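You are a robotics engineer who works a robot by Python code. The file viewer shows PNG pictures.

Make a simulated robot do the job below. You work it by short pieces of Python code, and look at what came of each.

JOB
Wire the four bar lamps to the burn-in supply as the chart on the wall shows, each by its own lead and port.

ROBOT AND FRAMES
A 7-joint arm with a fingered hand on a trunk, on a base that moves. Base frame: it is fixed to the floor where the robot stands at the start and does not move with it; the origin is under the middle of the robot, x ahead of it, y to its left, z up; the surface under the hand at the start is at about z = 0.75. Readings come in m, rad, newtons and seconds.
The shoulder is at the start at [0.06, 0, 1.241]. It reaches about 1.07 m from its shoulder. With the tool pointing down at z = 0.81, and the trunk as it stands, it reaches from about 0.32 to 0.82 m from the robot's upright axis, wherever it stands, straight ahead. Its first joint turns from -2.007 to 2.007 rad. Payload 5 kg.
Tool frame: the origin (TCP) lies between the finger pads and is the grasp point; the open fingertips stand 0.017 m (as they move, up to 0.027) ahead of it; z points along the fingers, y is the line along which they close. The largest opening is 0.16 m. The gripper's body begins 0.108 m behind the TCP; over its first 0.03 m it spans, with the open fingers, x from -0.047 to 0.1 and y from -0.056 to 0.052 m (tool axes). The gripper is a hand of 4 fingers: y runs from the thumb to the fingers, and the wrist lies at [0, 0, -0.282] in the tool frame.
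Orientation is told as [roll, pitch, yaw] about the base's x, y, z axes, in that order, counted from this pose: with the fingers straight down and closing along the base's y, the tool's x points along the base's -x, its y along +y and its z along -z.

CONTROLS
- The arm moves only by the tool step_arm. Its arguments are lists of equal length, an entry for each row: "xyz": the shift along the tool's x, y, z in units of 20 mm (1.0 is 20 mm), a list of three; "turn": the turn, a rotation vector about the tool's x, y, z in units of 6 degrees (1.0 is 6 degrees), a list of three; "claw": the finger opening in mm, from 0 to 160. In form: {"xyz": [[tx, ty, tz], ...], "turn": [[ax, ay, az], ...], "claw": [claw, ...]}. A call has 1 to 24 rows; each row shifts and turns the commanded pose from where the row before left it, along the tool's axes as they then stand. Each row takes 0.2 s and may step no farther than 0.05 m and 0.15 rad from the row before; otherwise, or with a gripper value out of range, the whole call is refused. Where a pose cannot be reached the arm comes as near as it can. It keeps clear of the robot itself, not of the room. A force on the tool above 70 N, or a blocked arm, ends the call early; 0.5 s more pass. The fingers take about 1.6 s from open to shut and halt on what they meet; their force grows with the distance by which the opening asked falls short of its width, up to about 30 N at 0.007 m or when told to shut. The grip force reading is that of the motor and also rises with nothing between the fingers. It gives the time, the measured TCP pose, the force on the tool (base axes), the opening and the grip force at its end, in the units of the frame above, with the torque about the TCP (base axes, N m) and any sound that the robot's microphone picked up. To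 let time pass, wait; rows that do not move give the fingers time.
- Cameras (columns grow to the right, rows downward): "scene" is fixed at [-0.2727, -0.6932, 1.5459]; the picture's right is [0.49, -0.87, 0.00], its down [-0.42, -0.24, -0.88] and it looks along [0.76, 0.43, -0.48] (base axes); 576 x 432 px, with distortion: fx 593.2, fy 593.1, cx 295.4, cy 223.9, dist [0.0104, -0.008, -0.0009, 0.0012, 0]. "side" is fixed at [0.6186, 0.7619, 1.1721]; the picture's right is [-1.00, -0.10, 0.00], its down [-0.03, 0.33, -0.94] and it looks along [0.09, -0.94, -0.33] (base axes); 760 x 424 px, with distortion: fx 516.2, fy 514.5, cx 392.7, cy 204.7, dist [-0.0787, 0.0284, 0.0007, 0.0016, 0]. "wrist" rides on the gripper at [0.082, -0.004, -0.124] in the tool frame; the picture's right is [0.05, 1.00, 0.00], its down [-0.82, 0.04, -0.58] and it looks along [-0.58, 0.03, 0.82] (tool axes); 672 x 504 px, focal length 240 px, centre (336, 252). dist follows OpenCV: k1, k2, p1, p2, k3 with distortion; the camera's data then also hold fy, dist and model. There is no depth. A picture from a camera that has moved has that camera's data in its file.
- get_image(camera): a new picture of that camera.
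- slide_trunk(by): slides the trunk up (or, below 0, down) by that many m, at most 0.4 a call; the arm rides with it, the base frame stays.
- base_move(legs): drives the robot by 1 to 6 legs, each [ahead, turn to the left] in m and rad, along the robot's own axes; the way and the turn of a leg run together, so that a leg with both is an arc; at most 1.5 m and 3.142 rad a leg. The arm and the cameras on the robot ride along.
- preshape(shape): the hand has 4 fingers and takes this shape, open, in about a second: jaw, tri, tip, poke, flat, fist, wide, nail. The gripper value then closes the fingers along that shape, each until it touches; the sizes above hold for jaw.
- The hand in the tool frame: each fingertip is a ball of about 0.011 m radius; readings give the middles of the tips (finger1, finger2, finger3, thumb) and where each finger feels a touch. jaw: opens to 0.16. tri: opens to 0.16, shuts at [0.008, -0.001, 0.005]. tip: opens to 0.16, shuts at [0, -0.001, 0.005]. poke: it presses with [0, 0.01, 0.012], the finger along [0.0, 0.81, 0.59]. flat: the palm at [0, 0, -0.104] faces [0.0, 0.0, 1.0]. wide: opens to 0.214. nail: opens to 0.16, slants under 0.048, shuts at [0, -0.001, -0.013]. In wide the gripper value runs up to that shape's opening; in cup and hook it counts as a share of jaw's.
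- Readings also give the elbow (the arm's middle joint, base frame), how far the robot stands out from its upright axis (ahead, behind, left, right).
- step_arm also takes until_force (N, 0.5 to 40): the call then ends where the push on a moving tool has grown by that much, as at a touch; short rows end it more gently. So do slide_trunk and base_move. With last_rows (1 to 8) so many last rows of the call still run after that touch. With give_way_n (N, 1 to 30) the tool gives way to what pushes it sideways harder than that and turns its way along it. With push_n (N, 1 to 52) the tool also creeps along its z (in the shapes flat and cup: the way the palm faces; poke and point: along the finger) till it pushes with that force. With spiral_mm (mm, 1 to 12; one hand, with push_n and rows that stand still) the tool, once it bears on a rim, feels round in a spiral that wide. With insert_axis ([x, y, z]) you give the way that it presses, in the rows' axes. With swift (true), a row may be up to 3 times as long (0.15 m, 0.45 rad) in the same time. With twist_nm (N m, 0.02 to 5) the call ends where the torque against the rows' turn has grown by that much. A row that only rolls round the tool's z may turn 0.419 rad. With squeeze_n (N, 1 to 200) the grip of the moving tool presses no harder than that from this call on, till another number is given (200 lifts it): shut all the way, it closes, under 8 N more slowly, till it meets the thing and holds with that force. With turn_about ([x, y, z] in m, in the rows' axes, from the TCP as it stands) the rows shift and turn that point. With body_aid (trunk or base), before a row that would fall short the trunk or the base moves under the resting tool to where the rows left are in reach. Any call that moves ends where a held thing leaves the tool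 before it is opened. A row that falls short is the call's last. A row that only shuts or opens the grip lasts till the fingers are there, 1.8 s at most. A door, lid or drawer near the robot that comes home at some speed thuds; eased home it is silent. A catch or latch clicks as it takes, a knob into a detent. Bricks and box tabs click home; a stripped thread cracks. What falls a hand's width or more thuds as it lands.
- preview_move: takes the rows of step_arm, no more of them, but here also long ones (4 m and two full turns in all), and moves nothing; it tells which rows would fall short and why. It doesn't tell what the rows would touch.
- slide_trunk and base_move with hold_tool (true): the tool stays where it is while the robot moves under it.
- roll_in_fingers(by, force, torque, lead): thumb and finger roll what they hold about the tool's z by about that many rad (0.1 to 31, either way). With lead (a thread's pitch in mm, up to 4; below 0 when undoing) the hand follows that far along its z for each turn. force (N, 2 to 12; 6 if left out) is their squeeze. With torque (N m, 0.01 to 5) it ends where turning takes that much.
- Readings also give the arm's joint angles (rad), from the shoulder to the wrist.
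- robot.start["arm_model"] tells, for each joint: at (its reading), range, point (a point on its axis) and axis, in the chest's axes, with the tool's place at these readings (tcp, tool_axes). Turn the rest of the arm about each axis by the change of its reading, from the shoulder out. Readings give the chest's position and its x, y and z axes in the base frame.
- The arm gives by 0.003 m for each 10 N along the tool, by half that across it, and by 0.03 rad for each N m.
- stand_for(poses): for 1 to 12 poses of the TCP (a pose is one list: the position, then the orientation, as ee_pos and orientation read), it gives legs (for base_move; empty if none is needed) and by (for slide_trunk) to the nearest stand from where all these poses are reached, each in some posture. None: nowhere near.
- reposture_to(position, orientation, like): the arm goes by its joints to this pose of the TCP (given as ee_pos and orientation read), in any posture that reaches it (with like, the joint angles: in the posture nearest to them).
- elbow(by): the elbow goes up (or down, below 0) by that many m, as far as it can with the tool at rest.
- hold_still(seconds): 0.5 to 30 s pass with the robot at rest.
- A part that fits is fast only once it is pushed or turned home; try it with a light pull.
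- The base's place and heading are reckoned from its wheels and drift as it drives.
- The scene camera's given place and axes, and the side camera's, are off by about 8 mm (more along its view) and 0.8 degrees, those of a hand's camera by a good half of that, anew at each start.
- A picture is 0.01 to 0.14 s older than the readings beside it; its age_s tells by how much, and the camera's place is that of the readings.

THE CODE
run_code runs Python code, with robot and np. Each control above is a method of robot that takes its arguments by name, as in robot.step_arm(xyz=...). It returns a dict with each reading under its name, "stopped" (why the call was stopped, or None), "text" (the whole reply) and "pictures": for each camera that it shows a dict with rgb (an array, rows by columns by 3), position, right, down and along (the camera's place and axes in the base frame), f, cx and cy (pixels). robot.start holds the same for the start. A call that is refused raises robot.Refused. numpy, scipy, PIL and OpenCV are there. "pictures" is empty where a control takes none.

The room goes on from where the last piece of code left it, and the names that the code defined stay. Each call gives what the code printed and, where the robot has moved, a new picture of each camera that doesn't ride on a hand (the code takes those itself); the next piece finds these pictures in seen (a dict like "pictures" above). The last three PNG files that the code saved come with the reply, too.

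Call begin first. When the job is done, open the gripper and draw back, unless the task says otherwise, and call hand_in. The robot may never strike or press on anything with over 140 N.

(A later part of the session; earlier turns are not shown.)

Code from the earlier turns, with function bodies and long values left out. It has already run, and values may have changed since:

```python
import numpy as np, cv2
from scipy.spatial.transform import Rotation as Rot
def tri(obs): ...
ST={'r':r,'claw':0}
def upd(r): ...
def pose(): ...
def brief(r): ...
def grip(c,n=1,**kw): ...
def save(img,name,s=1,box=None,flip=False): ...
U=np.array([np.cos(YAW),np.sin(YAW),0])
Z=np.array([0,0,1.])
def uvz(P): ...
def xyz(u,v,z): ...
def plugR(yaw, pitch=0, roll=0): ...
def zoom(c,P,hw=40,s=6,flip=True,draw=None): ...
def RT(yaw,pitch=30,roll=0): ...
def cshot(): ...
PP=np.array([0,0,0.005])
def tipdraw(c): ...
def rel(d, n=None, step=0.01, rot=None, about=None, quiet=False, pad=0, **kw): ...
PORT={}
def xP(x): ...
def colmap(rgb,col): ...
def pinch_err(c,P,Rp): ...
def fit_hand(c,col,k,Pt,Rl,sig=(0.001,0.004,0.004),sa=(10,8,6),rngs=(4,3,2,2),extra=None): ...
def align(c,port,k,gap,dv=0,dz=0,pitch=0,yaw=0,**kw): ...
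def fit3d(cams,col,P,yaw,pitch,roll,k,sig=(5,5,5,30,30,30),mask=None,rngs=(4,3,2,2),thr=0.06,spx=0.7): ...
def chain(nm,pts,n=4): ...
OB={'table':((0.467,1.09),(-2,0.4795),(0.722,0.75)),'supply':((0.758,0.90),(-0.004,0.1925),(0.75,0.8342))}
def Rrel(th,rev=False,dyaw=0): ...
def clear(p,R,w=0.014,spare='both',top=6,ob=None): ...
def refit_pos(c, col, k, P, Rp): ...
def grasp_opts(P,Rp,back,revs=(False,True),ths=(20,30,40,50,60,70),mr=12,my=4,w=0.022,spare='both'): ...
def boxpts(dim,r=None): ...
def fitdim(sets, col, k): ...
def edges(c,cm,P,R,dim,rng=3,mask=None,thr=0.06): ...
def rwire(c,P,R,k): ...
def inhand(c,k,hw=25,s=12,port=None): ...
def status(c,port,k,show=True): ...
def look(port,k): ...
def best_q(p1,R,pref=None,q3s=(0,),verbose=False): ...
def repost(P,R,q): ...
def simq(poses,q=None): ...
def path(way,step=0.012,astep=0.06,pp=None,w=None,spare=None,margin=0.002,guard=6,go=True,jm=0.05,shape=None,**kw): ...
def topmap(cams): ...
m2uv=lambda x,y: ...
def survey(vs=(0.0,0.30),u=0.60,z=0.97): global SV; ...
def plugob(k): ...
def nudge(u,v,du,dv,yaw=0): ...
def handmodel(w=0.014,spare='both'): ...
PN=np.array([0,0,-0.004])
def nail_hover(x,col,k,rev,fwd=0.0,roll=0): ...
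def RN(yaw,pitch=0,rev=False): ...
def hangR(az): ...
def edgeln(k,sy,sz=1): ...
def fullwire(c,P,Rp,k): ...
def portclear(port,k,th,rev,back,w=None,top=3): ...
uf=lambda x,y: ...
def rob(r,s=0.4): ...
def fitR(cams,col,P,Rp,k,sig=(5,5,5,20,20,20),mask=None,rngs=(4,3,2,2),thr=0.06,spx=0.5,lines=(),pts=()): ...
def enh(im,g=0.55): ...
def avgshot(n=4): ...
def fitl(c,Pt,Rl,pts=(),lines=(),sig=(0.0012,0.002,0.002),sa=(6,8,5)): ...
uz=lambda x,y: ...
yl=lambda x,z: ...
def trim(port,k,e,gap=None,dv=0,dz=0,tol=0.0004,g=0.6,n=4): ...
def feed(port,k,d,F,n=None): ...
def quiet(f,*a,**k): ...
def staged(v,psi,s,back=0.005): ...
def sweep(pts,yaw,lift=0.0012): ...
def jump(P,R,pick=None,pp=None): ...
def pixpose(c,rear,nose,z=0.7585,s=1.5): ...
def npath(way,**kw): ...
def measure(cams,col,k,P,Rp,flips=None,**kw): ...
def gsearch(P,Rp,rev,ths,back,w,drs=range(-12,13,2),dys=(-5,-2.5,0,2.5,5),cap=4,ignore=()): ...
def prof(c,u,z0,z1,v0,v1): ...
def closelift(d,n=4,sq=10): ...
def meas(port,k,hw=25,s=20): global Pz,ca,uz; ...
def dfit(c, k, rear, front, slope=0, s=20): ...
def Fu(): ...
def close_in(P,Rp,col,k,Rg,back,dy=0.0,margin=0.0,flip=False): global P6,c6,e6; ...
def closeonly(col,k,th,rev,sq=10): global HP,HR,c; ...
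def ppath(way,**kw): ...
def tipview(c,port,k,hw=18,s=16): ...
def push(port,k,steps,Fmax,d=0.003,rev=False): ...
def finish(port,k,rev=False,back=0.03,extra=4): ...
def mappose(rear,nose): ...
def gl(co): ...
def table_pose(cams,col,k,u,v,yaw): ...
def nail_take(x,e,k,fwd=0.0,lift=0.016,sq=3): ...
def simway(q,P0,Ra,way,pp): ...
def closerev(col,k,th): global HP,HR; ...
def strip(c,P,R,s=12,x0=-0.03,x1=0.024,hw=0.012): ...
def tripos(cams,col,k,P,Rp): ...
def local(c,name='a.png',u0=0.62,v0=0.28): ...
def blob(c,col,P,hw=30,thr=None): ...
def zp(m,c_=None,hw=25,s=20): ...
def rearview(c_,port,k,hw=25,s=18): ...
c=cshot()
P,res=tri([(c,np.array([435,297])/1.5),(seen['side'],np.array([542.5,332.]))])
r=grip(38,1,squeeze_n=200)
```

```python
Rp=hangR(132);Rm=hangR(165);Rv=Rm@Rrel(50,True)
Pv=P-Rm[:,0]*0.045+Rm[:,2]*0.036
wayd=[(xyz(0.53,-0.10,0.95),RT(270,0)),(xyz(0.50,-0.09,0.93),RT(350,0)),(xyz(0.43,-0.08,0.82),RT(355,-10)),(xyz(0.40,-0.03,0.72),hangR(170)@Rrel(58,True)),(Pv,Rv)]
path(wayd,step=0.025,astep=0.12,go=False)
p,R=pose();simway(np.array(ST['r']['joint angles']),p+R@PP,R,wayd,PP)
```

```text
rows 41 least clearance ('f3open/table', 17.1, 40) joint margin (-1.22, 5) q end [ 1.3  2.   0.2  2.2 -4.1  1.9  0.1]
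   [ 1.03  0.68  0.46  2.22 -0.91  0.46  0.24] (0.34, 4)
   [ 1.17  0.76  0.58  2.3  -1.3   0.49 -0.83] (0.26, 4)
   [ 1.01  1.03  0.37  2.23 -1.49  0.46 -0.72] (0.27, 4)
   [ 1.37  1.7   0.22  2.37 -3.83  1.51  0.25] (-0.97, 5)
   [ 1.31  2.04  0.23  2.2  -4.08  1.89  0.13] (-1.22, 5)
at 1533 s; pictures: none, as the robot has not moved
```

```python
Rg=hangR(138)@Rrel(52,True)
wayu=[(Pv,Rv),(xyz(0.385,0.07,0.73),hangR(165)@Rrel(60,True)),(xyz(0.42,0.13,0.82),RT(-15,-10)),(xyz(0.52,0.14,0.95),RT(-15,0))]
HRn=Rrel(52,True).T
wayC=[((0.40,0.04,0.65),160,-82),((0.385,0.02,0.72),185,-68),((0.40,-0.04,0.80),215,-52),((0.47,-0.10,0.86),260,-40),((0.58,-0.06,0.87),320,-32),((0.67,0.02,0.86),360,-25),((0.73,0.026,0.80),360,0)]
for q3 in (-0.4,-0.2,0,0.2):
    for q in best_q(P-Rg@PP,Rg,q3s=(q3,)):
        if q[5]<0 and q[4]>0:
            print('start',q.round(2));simway(q,P,Rg,wayu,PP);print('  carry');simway(q,P,Rg,[(xyz(*w[0]),plugR(w[1],w[2])@HRn.T) for w in wayC],PP)
Re=plugR(0)@HRn.T
for dz in (0,0.1,0.2):
    print(dz);best_q(PORT['p4']-U*0.018-Re@PP+Z*dz,Re,q3s=(-1.4,-1.2,-1.0,-0.8),verbose=True)
```

```text
start [-1.34  1.97 -0.4   1.99  0.27 -0.38  0.78]
   [-1.86  2.05 -0.23  2.2   0.58 -0.7   0.78] (0.09, 1)
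   [-1.65  1.86 -0.37  2.41  0.32 -0.94  0.88] (0.15, 1)
   [-1.04  1.57 -0.95  2.29 -0.84 -1.48  1.23] (0.1, 4)
   [-1.1   1.43 -1.3   2.28 -1.06 -1.51  1.37] (0.26, 4)
  carry
   [-1.51  2.01 -0.34  2.17  0.37 -0.86  0.79] (0.39, 4)
   [-1.44  2.12 -0.49  2.4   0.33 -1.61  0.82] (0.16, 4)
   [-1.22  2.36 -0.92  2.42  0.23 -2.31  0.73] (0.13, 4)
   [-1.07  2.65 -1.34  2.32  0.34 -2.63  0.37] (0.05, 2)
   [-1.35  3.04 -1.37  2.27  0.69 -2.5  -0.2 ] (-0.34, 2)
   [-1.53  3.26 -1.35  2.15  0.81 -2.1  -0.78] (-0.55, 2)
   [-1.69  2.79 -0.92  1.99  0.36 -1.07 -1.72] (-0.34, 2)
start [-0.76  1.79 -0.2   1.99  1.   -0.75 -0.24]
   [-0.97  1.88 -0.15  2.2   0.99 -1.24 -0.04] (0.37, 4)
   [-0.89  1.63 -0.2   2.41  0.7  -1.17 -0.03] (0.16, 4)
   [ 0.25  0.99  0.2   2.29 -1.27  0.12  0.05] (0.1, 4)
   [ 0.51  0.69  0.55  2.28 -1.09  0.48 -0.31] (0.26, 4)
  carry
   [-0.75  1.8  -0.2   2.17  0.7  -1.12 -0.09] (0.39, 4)
   [-0.68  1.73 -0.46  2.4   0.16 -1.4  -0.08] (0.16, 4)
   [-0.72  1.78 -0.9   2.42 -0.45 -1.58 -0.16] (0.13, 4)
   [-0.81  2.   -1.23  2.32 -0.59 -1.74 -0.58] (0.16, 4)
   [-1.    2.25 -1.33  2.27 -0.23 -1.82 -1.28] (0.25, 4)
   [-1.01  2.4  -1.41  2.15  0.15 -1.87 -1.73] (0.3, 4)
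   [-1.4   2.62 -1.04  1.99  0.38 -1.09 -1.98] (0.09, 2)
start [-0.31  1.75  0.    1.99  1.12 -1.13 -0.55]
   [-0.49  1.83 -0.06  2.2   1.02 -1.57 -0.32] (0.37, 4)
   [-0.45  1.57 -0.05  2.41  0.81 -1.38 -0.42] (0.16, 4)
   [ 0.15  0.97  0.11  2.29 -0.34  0.04 -0.8 ] (0.1, 4)
   [ 0.14  0.61  0.14  2.28 -0.38  0.31 -0.85] (0.26, 4)
  carry
   [-0.32  1.74 -0.07  2.17  0.77 -1.32 -0.47] (0.39, 4)
   [-0.31  1.57 -0.34  2.4   0.14 -1.29 -0.55] (0.16, 4)
   [-0.42  1.45 -0.75  2.42 -0.66 -1.13 -0.6 ] (0.13, 4)
   [-0.62  1.57 -1.07  2.32 -0.95 -1.19 -0.96] (0.16, 4)
   [-0.83  1.79 -1.18  2.27 -0.58 -1.33 -1.79] (0.25, 4)
   [-0.87  1.92 -1.22  2.15 -0.21 -1.53 -2.29] (0.3, 4)
   [-1.02  2.18 -1.    1.99  0.42 -1.15 -2.56] (0.43, 4)
start [ 0.14  1.79  0.2   1.99  1.11 -1.51 -0.78]
   [ 0.02  1.83  0.06  2.2   0.95 -1.86 -0.63] (0.37, 4)
   [ 0.02  1.59  0.12  2.41  0.85 -1.61 -0.78] (0.16, 4)
   [ 0.12  0.97  0.08  2.29  0.32  0.04 -1.45] (0.1, 4)
   [-0.13  0.61 -0.15  2.28  0.24  0.31 -1.41] (0.26, 4)
  carry
   [ 0.12  1.74  0.08  2.17  0.76 -1.51 -0.84] (0.39, 4)
   [ 0.08  1.47 -0.17  2.4   0.17 -1.2  -1.02] (0.16, 4)
   [-0.02  1.17 -0.47  2.42 -0.69 -0.68 -1.14] (0.13, 4)
   [-0.23  1.1  -0.72  2.32 -1.27 -0.5  -1.37] (0.16, 4)
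   [-0.57  1.32 -0.93  2.27 -0.77 -0.81 -2.33] (0.25, 4)
   [-0.65  1.49 -1.    2.15 -0.44 -1.14 -2.82] (0.18, 7)
   [-0.69  1.79 -0.82  1.99  0.42 -1.21 -3.11] (-0.11, 7)
0
    [-0.95  2.13 -1.    1.95  0.41 -1.14 -2.65]
0.1
    [-1.07  2.25 -1.2   2.15  2.69  1.34  0.16]
    [-1.07  2.25 -1.2   2.15  0.3  -1.34 -2.23]
    [-0.78  1.72 -1.    2.15  0.25 -1.27 -2.9 ]
    [-0.78  1.72 -1.    2.15  2.68  1.27 -0.47]
    [-0.55  1.42 -0.8   2.15  0.23 -1.22  2.94]
    [-0.55  1.42 -0.8   2.15  2.7   1.22 -0.87]
0.2
    [-0.99  2.15 -1.4   2.29  2.42  1.56  0.11]
    [-0.99  2.15 -1.4   2.29  0.2  -1.56 -2.12]
    [-0.84  1.62 -1.2   2.29  2.42  1.35 -0.37]
    [-0.84  1.62 -1.2   2.29  0.04 -1.35 -2.75]
    [-0.66  1.26 -1.    2.29  2.49  1.19 -0.73]
    [-0.47  1.05 -0.8   2.29  2.57  1.09 -1.02]
    [-0.47  1.05 -0.8   2.29  0.02 -1.09  2.72]
at 1533 s; pictures: none, as the robot has not moved
```

```python
q0=[q for q in best_q(P-Rg@PP,Rg,q3s=(0,)) if q[5]<0 and q[4]>0][0]
wayu=[(Pv,Rv),(xyz(0.39,0.08,0.73),hangR(165)@Rrel(60,True)),(xyz(0.43,0.15,0.82),RT(-15,-10)),(xyz(0.52,0.15,0.95),RT(-15,0))]
qu2=simway(q0,P,Rg,wayu,PP)
path([(xyz(0.54,0.05,0.98),RT(200,0))],guard=0,step=0.03,astep=0.12)
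repost(*wayu[-1],qu2)
path(wayu[-2::-1],step=0.02,astep=0.1,go=False)
```

```text
[-0.49  1.83 -0.06  2.2   1.02 -1.57 -0.32] (0.37, 4)
   [-0.45  1.55 -0.04  2.4   0.82 -1.35 -0.45] (0.17, 4)
   [ 0.11  0.97  0.12  2.26 -0.23  0.08 -0.89] (0.12, 4)
   [ 0.07  0.61  0.09  2.28 -0.27  0.31 -0.92] (0.28, 4)
rows 6 least clearance ('', 99, 0) joint margin (0.29, 4) q end [ 0.5  0.5  0.2  2.3 -0.4  0.4  1.5]
t 1534.9 pos [0.5332, -0.0936, 0.9869] ori [0.005, -0.001, -3.064] F [0.2, -0.3, 1.2] T [-0.03, -0.02, 0.0] w 0.0381 gf 0.1 stop: None []
   q [0.445, 0.536, 0.225, 2.278, -0.447, 0.414, 1.459]
t 1539.2 pos [0.5418, 0.0048, 0.9545] ori [-0.001, 0.002, -0.537] F [0.8, -0.3, 0.3] T [0.01, -0.02, 0.02] w 0.0381 gf 0.1 stop: None []
q [0.075, 0.607, 0.094, 2.272, -0.281, 0.312, -0.915]
rows 19 least clearance ('f3open/table', 16.7, 18) joint margin (0.12, 4) q end [-0.6  1.8 -0.1  2.2  1.  -1.5 -0.3]
at 1539 s; pictures: scene, side
```

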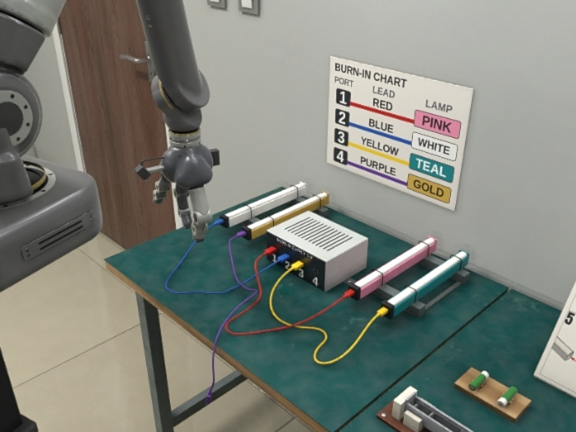

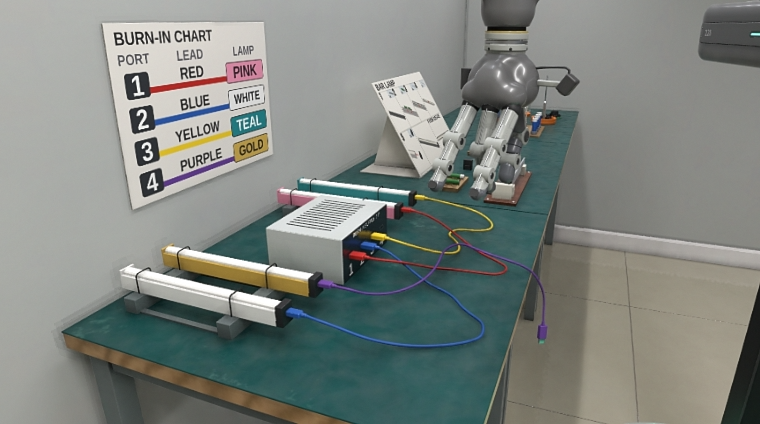

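```python
path(wayu[-2::-1],step=0.02,astep=0.1,guard=4)
cams=[cshot()]
Pv2=P-Rm[:,0]*0.05+Rm[:,2]*0.04
path([(Pv2+Rm[:,1]*0.04,Rv)],guard=4,step=0.012);cams.append(cshot())
path([(Pv2-Rm[:,1]*0.045+Rm[:,2]*0.008,Rv)],guard=4,step=0.012);cams.append(cshot())
R2=hangR(140);path([(P-R2[:,0]*0.01+R2[:,2]*0.04,R2@Rrel(42,True))],guard=4,step=0.012);cams.append(cshot())
P,Rp=measure(cams,'pur','A',P,hangR(132),spx=0.8)
P2=tripos(cams,'pur','A',P,Rp)
```

```text
rows 19 least clearance ('f3open/table', 16.7, 18) joint margin (0.12, 4) q end [-0.6  1.8 -0.1  2.2  1.  -1.5 -0.3]
t 1553.7 pos [0.3872, -0.0724, 0.6781] ori [0.009, -0.698, -0.54] F [-0.2, -0.7, -0.8] T [0.0, 0.0, 0.02] w 0.0381 gf 0.1 stop: None []
   q [-0.532, 1.836, -0.068, 2.203, 1.019, -1.557, -0.279]
rows 4 least clearance ('f3open/table', 23.4, 1) joint margin (0.33, 4) q end [-0.5  1.9 -0.1  2.2  1.  -1.6 -0.2]
t 1556.2 pos [0.366, -0.1062, 0.6829] ori [-0.004, -0.7, -0.532] F [-0.3, 0.1, -0.2] T [-0.03, 0.02, 0.0] w 0.0381 gf 0.0 stop: None []
   q [-0.473, 1.901, -0.106, 2.224, 1.007, -1.663, -0.209]
rows 8 least clearance ('f3open/table', 17.3, 8) joint margin (0.35, 4) q end [-0.5  1.8  0.   2.2  1.1 -1.5 -0.4]
t 1560.6 pos [0.4037, -0.0284, 0.6839] ori [-0.004, -0.7, -0.532] F [0.4, -0.1, 0.5] T [0.01, 0.01, 0.01] w 0.0381 gf 0.0 stop: None []
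   q [-0.532, 1.752, 0.017, 2.192, 1.086, -1.504, -0.424]
rows 8 least clearance ('f3open/table', 11.2, 2) joint margin (0.4, 4) q end [-0.5  1.8  0.1  1.9  1.4 -1.4 -0.5]
t 1563.6 pos [0.3968, -0.0547, 0.6427] ori [0.009, -0.835, -0.973] F [-0.2, 0.4, -0.4] T [0.0, 0.02, 0.05] w 0.0381 gf 0.1 stop: None []
   q [-0.473, 1.834, 0.108, 1.929, 1.449, -1.358, -0.52]
tri [0.4372 0.0237 0.6312] [array([0. , 0.3]), array([-0.2,  0.5]), array([ 0.3, -0.8]), array([-0.2,  0.1])]
pur A d [  2.3  -0.6  -1.8   1.9 -14.1  -8.7] px [ 0.4 -0.4  1.  -0.4 -0.3 -0.1 -0.8  0.8] [141, 137, 137, 116] cost 13.1 uvz [439.4  23.1 629.4] axes x [-0.05  0.28 -0.96] z [-0.64  0.73  0.25]
yaw,pitch(down),roll [ 99.4  73.5 -30.6]
tri [436.9  24.  630.4] rms 0.15
at 1564 s; pictures: scene, side, a.png
```

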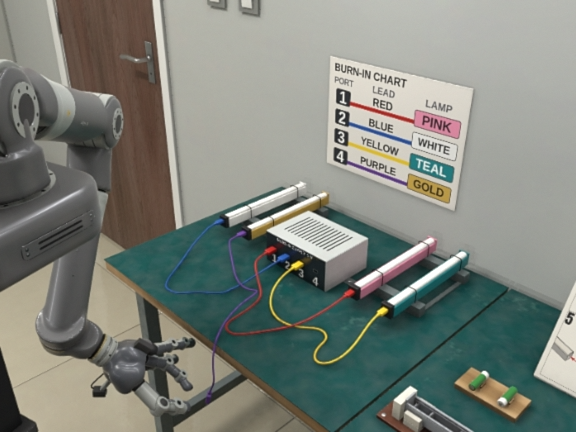

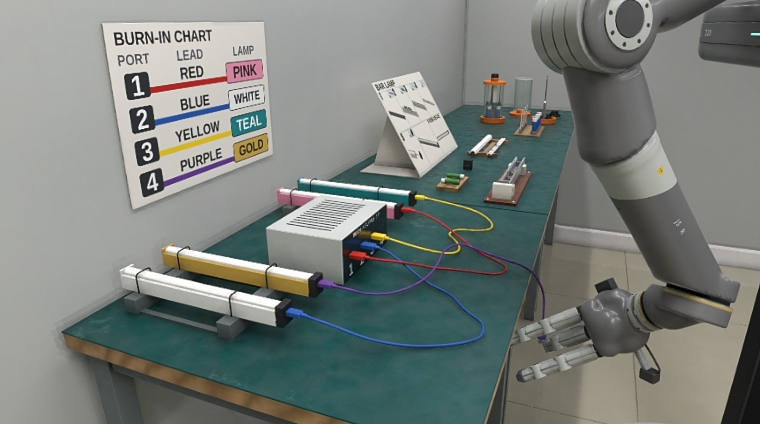

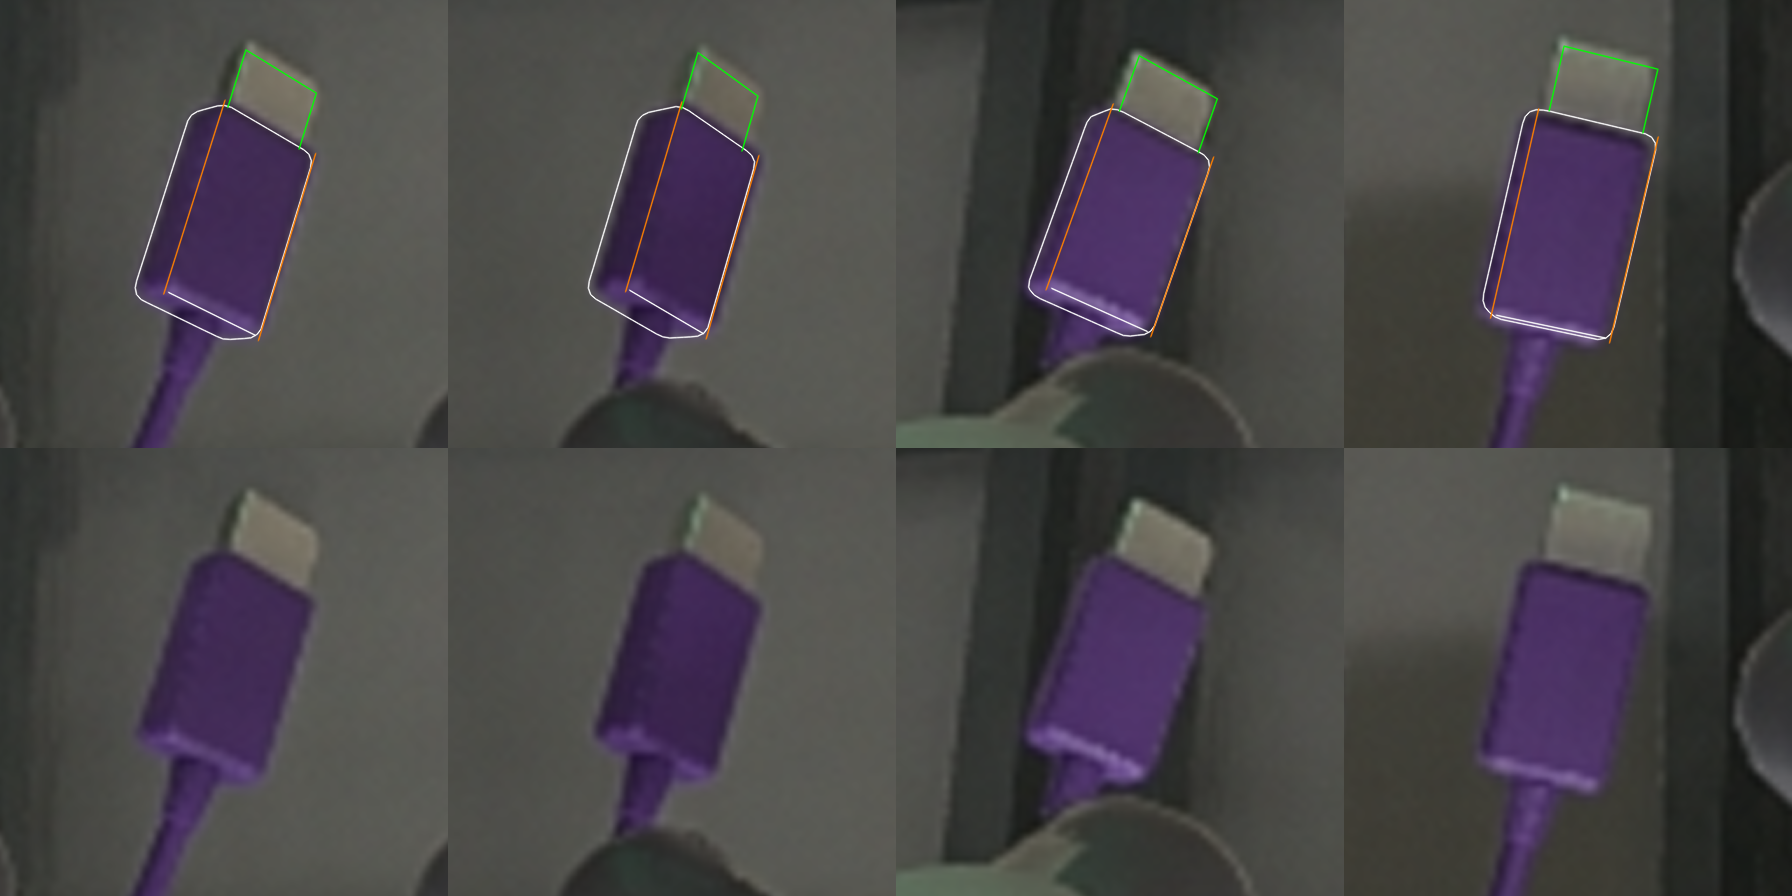

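```python
P=P2
G=gsearch(P,Rp,True,(20,25,30,35,40,45,50),0.005,0.028,drs=range(-14,15,2),dys=(-8,-4,0,4,8))
for th_ in (30,35,40,45,50):
    print('p4',th_,portclear('p4','A',th_,True,0.005,top=6))
```

```text
th 20 dr 0 dy 8 [('f3open/table', 7.1), ('f3in/table', 11.0), ('f2/table', 40.8)]
th 25 dr -8 dy 8 [('f3open/table', 3.8), ('f3in/table', 8.9), ('f2/table', 41.1)]
th 30 dr -14 dy 8 [('f3open/table', 3.8), ('f3in/table', 8.4), ('f2/table', 40.0)]
th 35 dr -14 dy 8 [('f3open/table', -1.9), ('f3in/table', 3.4), ('f2/table', 35.4)]
th 40 dr -8 dy 8 [('f3open/table', -6.3), ('f3in/table', -1.6), ('f2/table', 25.3)]
th 45 dr -10 dy 8 [('f3open/table', -8.2), ('f3in/table', -4.7), ('f2/table', 21.8)]
th 50 dr -14 dy 8 [('f3open/table', -10.2), ('f3in/table', -6.1), ('f2/table', 20.3)]
p4 30 [('f1in/pink_cap', -6.3), ('f1in/pink', -4.4), ('f1in/pink_top', -3.3), ('thumb/p3_plug', -1.1), ('thumb/p3_boot', 3.4), ('tnail/supply', 4.6)]
p4 35 [('f1in/pink_cap', -4.9), ('f1in/pink', -3.6), ('f1in/pink_top', -2.2), ('thumb/p3_plug', -1.6), ('thumb/p3_boot', 2.9), ('tnail/supply', 3.9)]
p4 40 [('f1in/pink_cap', -4.9), ('thumb/p3_plug', -2.0), ('f1in/pink_top', -1.4), ('f1in/pink', -1.3), ('thumb/p3_boot', 2.4), ('tnail/supply', 3.4)]
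p4 45 [('f1in/pink_cap', -3.1), ('thumb/p3_plug', -2.4), ('f1in/pink_top', -1.4), ('f1in/pink', 0.9), ('thumb/p3_boot', 1.8), ('tnail/supply', 2.9)]
p4 50 [('thumb/p3_plug', -2.6), ('f1in/pink_top', -1.0), ('f1in/pink_cap', -1.0), ('thumb/p3_boot', 0.7), ('tnail/supply', 2.5), ('f1in/pink', 3.0)]
at 1564 s; pictures: none, as the robot has not moved
```

```python
back=0.005
for th_ in (16,18,20,22):
    for dr,dy in ((0,0),(-4,3),(-5,5),(0,5)):
        Rg=Rp@Rot.from_euler('xz',[dr,dy],degrees=True).as_matrix()@Rrel(th_,True);print(th_,dr,dy,clear(P-Rp[:,0]*back-Rg@PP,Rg,0.028,'both',2))
for lean in (20,25,30):
    R_=plugR(0,-lean)@Rrel(0,True)
    for d,z_ in ((0.019,0.849),(0.010,0.853),(0.005,0.854)):
        p_=xyz(0.758-d,0.02,z_)-R_@PP
        print(lean,d,clear(p_,R_,0.014,'both',3),[q.round(1).tolist() for q in best_q(p_+Z*0.1,R_,q3s=(-1.0,-0.6,))])
```

```text
16 0 0 [('f3open/table', 2.1), ('f3in/table', 8.0)]
16 -4 3 [('f3open/table', 7.2), ('f3in/table', 12.5)]
16 -5 5 [('f3open/table', 9.3), ('f3in/table', 14.2)]
16 0 5 [('f3open/table', 7.0), ('f3in/table', 11.6)]
18 0 0 [('f3open/table', 0.1), ('f3in/table', 6.2)]
18 -4 3 [('f3open/table', 5.1), ('f3in/table', 10.5)]
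18 -5 5 [('f3open/table', 7.1), ('f3in/table', 12.2)]
18 0 5 [('f3open/table', 5.1), ('f3in/table', 9.8)]
20 0 0 [('f3open/table', -1.8), ('f3in/table', 4.4)]
20 -4 3 [('f3open/table', 3.0), ('f3in/table', 8.6)]
20 -5 5 [('f3open/table', 5.0), ('f3in/table', 10.3)]
20 0 5 [('f3open/table', 3.4), ('f3in/table', 8.1)]
22 0 0 [('f3open/table', -3.6), ('f3in/table', 2.7)]
22 -4 3 [('f3open/table', 0.9), ('f3in/table', 6.7)]
22 -5 5 [('f3open/table', 2.9), ('f3in/table', 8.4)]
22 0 5 [('f3open/table', 1.8), ('f3in/table', 6.5)]
20 0.019 [('thumb/supply', 11.9), ('f2/supply', 13.2), ('tnail/supply', 16.5)] [[-0.2, 1.4, -1.0, 1.1, -1.6, -1.8, -1.5], [-0.2, 1.4, -1.0, 1.1, 0.4, 1.8, 0.5], [-0.0, 1.2, -0.6, 1.1, -2.1, -1.6, -1.4], [-0.0, 1.2, -0.6, 1.1, 0.1, 1.6, 0.8]]
20 0.01 [('tnail/supply', 8.4), ('fnail/supply', 9.5), ('thumb/supply', 9.5)] [[-0.2, 1.4, -1.0, 1.1, -1.6, -1.8, -1.5], [-0.2, 1.4, -1.0, 1.1, 0.4, 1.8, 0.5], [0.0, 1.2, -0.6, 1.1, -2.1, -1.6, -1.4], [0.0, 1.2, -0.6, 1.1, 0.1, 1.6, 0.8]]
20 0.005 [('tnail/supply', 5.0), ('fnail/supply', 6.4), ('thumb/supply', 8.8)] [[-0.1, 1.4, -1.0, 1.1, -1.6, -1.8, -1.5], [-0.1, 1.4, -1.0, 1.1, 0.4, 1.8, 0.6], [0.0, 1.2, -0.6, 1.1, -2.1, -1.6, -1.4], [0.0, 1.2, -0.6, 1.1, 0.1, 1.6, 0.8]]
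25 0.019 [('thumb/supply', 11.8), ('f2/supply', 13.3), ('f1in/pink_top', 16.1)] [[-0.1, 1.4, -1.0, 1.0, -1.6, -1.9, -1.4], [-0.1, 1.4, -1.0, 1.0, 0.3, 1.9, 0.5], [0.0, 1.3, -0.6, 1.0, -2.1, -1.7, -1.3], [0.0, 1.3, -0.6, 1.0, 0.0, 1.7, 0.7]]
25 0.01 [('thumb/supply', 9.4), ('tnail/supply', 9.5), ('f2/supply', 10.1)] [[-0.1, 1.4, -1.0, 0.9, -1.6, -2.0, -1.3], [-0.1, 1.4, -1.0, 0.9, 0.3, 2.0, 0.5], [0.0, 1.3, -0.6, 0.9, -2.0, -1.8, -1.3], [0.0, 1.3, -0.6, 0.9, -0.0, 1.8, 0.7]]
25 0.005 [('tnail/supply', 5.8), ('fnail/supply', 7.1), ('thumb/supply', 8.7)] [[-0.1, 1.5, -1.0, 0.9, -1.6, -2.0, -1.3], [-0.1, 1.5, -1.0, 0.9, 0.3, 2.0, 0.5], [0.0, 1.3, -0.6, 0.9, -2.0, -1.8, -1.3], [0.1, 1.3, -0.6, 0.9, -0.0, 1.8, 0.7]]
30 0.019 [('thumb/supply', 11.7), ('f2/supply', 13.4), ('f1in/pink_top', 13.8)] [[-0.0, 1.5, -1.0, 0.8, -1.5, -2.1, -1.2], [-0.0, 1.5, -1.0, 0.8, 0.2, 2.1, 0.5], [0.1, 1.4, -0.6, 0.8, -2.0, -2.0, -1.2], [0.1, 1.4, -0.6, 0.8, -0.1, 2.0, 0.7]]
30 0.01 [('thumb/supply', 9.3), ('f2/supply', 10.2), ('tnail/supply', 10.8)] [[-0.0, 1.5, -1.0, 0.7, -1.5, -2.2, -1.1], [-0.0, 1.5, -1.0, 0.7, 0.2, 2.2, 0.5], [0.1, 1.4, -0.6, 0.7, -1.9, -2.0, -1.1], [0.1, 1.4, -0.6, 0.7, -0.1, 2.0, 0.7]]
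30 0.005 [('tnail/supply', 6.8), ('fnail/supply', 8.0), ('thumb/supply', 8.7)] [[0.0, 1.5, -1.0, 0.7, -1.5, -2.2, -1.1], [0.0, 1.5, -1.0, 0.7, 0.1, 2.2, 0.5], [0.1, 1.4, -0.6, 0.7, -1.9, -2.1, -1.1], [0.1, 1.4, -0.6, 0.7, -0.1, 2.1, 0.7]]
at 1564 s; pictures: none, as the robot has not moved
```

```python
import inspect
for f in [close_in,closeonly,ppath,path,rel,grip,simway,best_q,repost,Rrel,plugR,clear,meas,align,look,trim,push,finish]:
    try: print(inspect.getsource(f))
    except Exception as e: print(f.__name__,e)
brief()
print(uvz(P),Rp,back)
```

```text
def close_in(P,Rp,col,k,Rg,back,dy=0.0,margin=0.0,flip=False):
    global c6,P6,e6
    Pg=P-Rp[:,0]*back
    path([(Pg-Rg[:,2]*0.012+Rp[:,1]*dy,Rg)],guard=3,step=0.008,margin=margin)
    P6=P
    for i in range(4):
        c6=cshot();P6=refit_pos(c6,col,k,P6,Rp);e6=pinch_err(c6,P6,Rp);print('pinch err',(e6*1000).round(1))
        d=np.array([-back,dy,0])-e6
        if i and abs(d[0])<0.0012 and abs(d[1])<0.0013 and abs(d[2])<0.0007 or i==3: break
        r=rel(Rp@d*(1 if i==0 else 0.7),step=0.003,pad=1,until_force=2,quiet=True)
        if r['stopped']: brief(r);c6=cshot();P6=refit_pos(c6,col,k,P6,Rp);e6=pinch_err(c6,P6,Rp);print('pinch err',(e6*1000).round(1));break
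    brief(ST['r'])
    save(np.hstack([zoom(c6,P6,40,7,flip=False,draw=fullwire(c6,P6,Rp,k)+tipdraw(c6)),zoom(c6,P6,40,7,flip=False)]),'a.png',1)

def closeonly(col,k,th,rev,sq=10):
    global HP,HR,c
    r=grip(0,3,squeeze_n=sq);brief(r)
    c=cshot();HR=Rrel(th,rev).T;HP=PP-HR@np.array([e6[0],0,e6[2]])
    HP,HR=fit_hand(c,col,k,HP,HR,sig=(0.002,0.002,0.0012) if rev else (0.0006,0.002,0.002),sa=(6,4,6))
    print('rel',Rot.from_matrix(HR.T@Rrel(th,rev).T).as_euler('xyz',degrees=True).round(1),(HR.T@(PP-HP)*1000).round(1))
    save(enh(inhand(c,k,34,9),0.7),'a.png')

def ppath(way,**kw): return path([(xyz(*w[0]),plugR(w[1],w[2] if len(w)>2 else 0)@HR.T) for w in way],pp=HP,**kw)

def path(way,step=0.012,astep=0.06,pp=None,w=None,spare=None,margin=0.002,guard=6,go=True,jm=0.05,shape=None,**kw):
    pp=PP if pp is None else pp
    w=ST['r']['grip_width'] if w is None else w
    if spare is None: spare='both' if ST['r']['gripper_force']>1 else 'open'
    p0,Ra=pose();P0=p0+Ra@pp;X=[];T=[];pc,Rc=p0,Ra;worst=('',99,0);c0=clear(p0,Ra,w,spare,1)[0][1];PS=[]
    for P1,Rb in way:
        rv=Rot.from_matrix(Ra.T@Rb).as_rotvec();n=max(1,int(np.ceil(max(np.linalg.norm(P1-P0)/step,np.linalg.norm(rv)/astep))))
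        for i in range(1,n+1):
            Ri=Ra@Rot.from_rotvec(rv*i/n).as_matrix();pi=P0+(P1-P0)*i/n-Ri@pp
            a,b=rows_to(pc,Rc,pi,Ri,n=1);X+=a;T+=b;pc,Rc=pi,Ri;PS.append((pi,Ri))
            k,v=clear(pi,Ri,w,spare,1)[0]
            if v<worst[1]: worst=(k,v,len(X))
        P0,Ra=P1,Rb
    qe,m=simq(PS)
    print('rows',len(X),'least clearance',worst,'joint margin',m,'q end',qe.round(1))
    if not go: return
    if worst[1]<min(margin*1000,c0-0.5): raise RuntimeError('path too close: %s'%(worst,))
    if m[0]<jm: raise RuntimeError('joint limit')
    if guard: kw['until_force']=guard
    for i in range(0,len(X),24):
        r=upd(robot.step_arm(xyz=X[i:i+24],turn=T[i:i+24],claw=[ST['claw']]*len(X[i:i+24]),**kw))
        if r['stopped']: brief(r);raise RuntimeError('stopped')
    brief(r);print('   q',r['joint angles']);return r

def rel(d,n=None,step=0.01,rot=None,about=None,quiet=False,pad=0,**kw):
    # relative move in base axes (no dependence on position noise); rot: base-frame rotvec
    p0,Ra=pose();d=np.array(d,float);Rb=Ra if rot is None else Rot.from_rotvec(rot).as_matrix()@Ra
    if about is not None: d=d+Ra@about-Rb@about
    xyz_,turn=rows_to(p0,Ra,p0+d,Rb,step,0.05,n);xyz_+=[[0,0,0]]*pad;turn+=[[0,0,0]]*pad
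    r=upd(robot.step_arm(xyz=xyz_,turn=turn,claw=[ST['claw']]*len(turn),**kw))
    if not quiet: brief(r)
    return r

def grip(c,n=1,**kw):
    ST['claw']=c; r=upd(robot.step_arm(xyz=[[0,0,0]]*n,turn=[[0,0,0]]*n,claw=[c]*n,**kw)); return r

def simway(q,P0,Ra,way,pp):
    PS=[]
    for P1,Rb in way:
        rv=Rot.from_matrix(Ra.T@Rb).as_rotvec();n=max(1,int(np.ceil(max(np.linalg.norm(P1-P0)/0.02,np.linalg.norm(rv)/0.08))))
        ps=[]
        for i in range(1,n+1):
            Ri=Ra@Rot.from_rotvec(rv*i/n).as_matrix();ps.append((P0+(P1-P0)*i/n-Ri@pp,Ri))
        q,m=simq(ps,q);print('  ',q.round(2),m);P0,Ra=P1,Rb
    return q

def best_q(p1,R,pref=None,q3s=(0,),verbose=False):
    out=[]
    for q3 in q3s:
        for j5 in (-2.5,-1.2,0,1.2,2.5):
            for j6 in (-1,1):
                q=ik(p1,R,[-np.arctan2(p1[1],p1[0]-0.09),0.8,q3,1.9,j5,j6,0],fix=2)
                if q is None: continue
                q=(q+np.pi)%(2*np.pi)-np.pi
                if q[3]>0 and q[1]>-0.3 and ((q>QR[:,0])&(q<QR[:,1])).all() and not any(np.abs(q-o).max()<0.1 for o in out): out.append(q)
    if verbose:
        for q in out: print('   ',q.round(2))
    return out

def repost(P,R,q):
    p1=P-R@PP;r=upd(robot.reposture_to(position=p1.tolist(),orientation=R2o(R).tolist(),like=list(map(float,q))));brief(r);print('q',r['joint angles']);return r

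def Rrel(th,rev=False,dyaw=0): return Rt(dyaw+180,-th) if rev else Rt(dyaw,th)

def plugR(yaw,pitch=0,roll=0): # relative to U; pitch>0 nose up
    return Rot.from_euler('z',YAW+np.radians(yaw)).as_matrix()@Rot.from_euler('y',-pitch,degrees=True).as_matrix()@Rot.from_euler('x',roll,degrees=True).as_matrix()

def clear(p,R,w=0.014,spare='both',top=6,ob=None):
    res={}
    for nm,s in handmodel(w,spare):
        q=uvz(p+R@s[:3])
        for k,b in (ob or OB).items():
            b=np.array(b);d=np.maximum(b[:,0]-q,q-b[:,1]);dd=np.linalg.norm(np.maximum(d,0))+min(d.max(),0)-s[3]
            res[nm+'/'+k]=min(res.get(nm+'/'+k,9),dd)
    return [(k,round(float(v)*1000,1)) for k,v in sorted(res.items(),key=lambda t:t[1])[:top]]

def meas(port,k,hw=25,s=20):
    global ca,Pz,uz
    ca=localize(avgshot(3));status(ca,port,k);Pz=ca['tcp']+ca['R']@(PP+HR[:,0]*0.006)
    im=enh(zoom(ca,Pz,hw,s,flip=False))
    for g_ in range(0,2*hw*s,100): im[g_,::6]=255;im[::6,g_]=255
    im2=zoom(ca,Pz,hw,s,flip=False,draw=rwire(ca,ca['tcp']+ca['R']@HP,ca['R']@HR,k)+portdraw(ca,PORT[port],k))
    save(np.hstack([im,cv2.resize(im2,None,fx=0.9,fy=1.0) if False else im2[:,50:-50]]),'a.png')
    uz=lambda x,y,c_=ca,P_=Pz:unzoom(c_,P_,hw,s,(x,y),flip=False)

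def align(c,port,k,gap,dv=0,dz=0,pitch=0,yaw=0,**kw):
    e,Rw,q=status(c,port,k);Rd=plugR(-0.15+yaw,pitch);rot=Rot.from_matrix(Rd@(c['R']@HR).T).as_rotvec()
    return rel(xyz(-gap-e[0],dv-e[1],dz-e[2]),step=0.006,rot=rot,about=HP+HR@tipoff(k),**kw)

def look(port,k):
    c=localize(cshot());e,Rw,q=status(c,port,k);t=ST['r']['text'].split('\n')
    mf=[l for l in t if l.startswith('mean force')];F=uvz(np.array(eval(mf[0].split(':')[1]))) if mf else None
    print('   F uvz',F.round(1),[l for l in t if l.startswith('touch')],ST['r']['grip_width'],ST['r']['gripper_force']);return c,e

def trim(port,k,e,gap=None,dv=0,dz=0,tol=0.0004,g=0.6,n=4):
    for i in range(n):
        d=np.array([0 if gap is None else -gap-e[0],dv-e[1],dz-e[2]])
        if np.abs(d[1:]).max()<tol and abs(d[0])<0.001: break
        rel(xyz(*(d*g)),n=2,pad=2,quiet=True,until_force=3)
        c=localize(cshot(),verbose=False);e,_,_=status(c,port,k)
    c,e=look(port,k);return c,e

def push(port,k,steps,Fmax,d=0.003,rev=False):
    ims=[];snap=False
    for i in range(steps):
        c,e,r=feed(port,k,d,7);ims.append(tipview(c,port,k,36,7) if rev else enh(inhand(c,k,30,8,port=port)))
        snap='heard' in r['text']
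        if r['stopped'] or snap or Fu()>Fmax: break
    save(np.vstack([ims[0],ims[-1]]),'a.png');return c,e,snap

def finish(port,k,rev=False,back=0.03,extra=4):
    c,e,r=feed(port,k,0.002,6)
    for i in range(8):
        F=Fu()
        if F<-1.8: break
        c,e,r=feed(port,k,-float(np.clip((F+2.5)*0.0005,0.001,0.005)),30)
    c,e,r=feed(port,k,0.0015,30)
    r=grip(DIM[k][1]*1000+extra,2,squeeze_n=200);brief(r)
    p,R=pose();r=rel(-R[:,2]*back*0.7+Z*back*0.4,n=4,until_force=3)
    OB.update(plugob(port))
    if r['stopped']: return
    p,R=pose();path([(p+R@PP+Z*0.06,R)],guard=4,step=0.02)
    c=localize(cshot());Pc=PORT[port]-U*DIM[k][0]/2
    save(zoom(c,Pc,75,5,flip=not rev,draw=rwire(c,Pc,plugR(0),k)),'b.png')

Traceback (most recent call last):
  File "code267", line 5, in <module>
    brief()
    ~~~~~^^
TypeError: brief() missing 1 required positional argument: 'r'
at 1564 s; pictures: none, as the robot has not moved
```

```python
brief(ST['r']);print(uvz(P),Rp.round(2),back,PP,ST['r']['joint angles'])
for k_,b in OB.items(): print(k_,b)
c=cshot()
save(np.hstack([zoom(c,P,60,5,flip=False,draw=fullwire(c,P,Rp,'A')+tipdraw(c)),zoom(c,P,60,5,flip=False)]),'a.png',1)
sc=robot.get_image(camera='scene')['pictures']['scene']['rgb'];sd=robot.get_image(camera='side')['pictures']['side']['rgb']
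save(sc,'b.png',2);save(sd,'c.png',2)
```

```text
t 1564.1 pos [0.3967, -0.0547, 0.6428] ori [0.007, -0.836, -0.97] F [-0.6, 0.1, -1.0] T [-0.01, 0.0, -0.01] w 0.0381 gf 0.1 stop: None ['mean force: [-0.33, -0.33, -0.17]']
[0.4369 0.024  0.6304] [[ 0.03 -0.91 -0.42]
 [ 0.28 -0.39  0.87]
 [-0.96 -0.15  0.25]] 0.005 [0.    0.    0.005] [-0.473, 1.833, 0.108, 1.93, 1.447, -1.358, -0.518]
table ((0.467, 1.09), (-2, 0.4795), (0.722, 0.75))
supply ((0.758, 0.9), (-0.004, 0.1925), (0.75, 0.8342))
white ((0.758, 1.03), (np.float64(0.35179460274010677), np.float64(0.3767946027401068)), (0.778, 0.804))
gold ((0.758, 1.03), (np.float64(0.26188318613605777), np.float64(0.2868831861360578)), (0.778, 0.804))
pink ((0.758, 1.03), (np.float64(-0.09792418421800879), np.float64(-0.0729241842180088)), (0.778, 0.804))
teal ((0.758, 1.03), (np.float64(-0.18781192481604486), np.float64(-0.16281192481604484)), (0.778, 0.804))
white_plug ((np.float64(0.736), 0.758), (np.float64(0.3580446027401068), np.float64(0.37054460274010675)), (np.float64(0.79165), np.float64(0.79915)))
white_boot ((np.float64(0.727), 0.758), (np.float64(0.3612946027401068), np.float64(0.3672946027401068)), (0.7924, 0.7984))
p2_plug ((np.float64(0.732), 0.758), (np.float64(0.10960163801111536), np.float64(0.12560163801111537)), (np.float64(0.79115), np.float64(0.79965)))
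p2_boot ((np.float64(0.723), 0.758), (np.float64(0.11460163801111536), np.float64(0.12060163801111537)), (0.7924, 0.7984))
white_top ((0.758, 1.03), (np.float64(0.35479460274010677), np.float64(0.3737946027401068)), (0.778, 0.808))
white_cap ((0.758, 0.772), (np.float64(0.35129460274010677), np.float64(0.3772946027401068)), (0.778, 0.808))
gold_top ((0.758, 1.03), (np.float64(0.26488318613605777), np.float64(0.2838831861360578)), (0.778, 0.808))
gold_cap ((0.758, 0.772), (np.float64(0.26138318613605777), np.float64(0.2873831861360578)), (0.778, 0.808))
pink_top ((0.758, 1.03), (np.float64(-0.09492418421800879), np.float64(-0.0759241842180088)), (0.778, 0.808))
pink_cap ((0.758, 0.772), (np.float64(-0.09842418421800879), np.float64(-0.0724241842180088)), (0.778, 0.808))
teal_top ((0.758, 1.03), (np.float64(-0.18481192481604486), np.float64(-0.16581192481604484)), (0.778, 0.808))
teal_cap ((0.758, 0.772), (np.float64(-0.18831192481604486), np.float64(-0.16231192481604484)), (0.778, 0.808))
p1_plug ((np.float64(0.732), 0.758), (np.float64(0.15556676344907325), np.float64(0.17156676344907326)), (np.float64(0.79115), np.float64(0.79965)))
p1_boot ((np.float64(0.723), 0.758), (np.float64(0.16056676344907325), np.float64(0.16656676344907326)), (0.7924, 0.7984))
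p3_plug ((np.float64(0.732), 0.758), (np.float64(0.06359460661860195), np.float64(0.07959460661860196)), (np.float64(0.79115), np.float64(0.79965)))
p3_boot ((np.float64(0.723), 0.758), (np.float64(0.06859460661860195), np.float64(0.07459460661860196)), (0.7924, 0.7984))
rig ((0.54, 0.64), (-0.56, -0.315), (0.75, 0.8))
cells ((0.64, 0.73), (-0.5, -0.35), (0.75, 0.78))
pink_plug ((np.float64(0.736), 0.758), (np.float64(-0.0916741842180088), np.float64(-0.07917418421800879)), (np.float64(0.79165), np.float64(0.79915)))
pink_boot ((np.float64(0.727), 0.758), (np.float64(-0.0884241842180088), np.float64(-0.08242418421800879)), (0.7924, 0.7984))
teal_plug ((np.float64(0.736), 0.758), (np.float64(-0.18156192481604486), np.float64(-0.16906192481604485)), (np.float64(0.79165), np.float64(0.79915)))
teal_boot ((np.float64(0.727), 0.758), (np.float64(-0.17831192481604485), np.float64(-0.17231192481604485)), (0.7924, 0.7984))
gold_plug ((np.float64(0.736), 0.758), (np.float64(0.2681331861360578), np.float64(0.28063318613605776)), (np.float64(0.79165), np.float64(0.79915)))
gold_boot ((np.float64(0.727), 0.758), (np.float64(0.2713831861360578), np.float64(0.2773831861360578)), (0.7924, 0.7984))
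at 1565 s; pictures: scene, side, a.png, b.png, c.png
```

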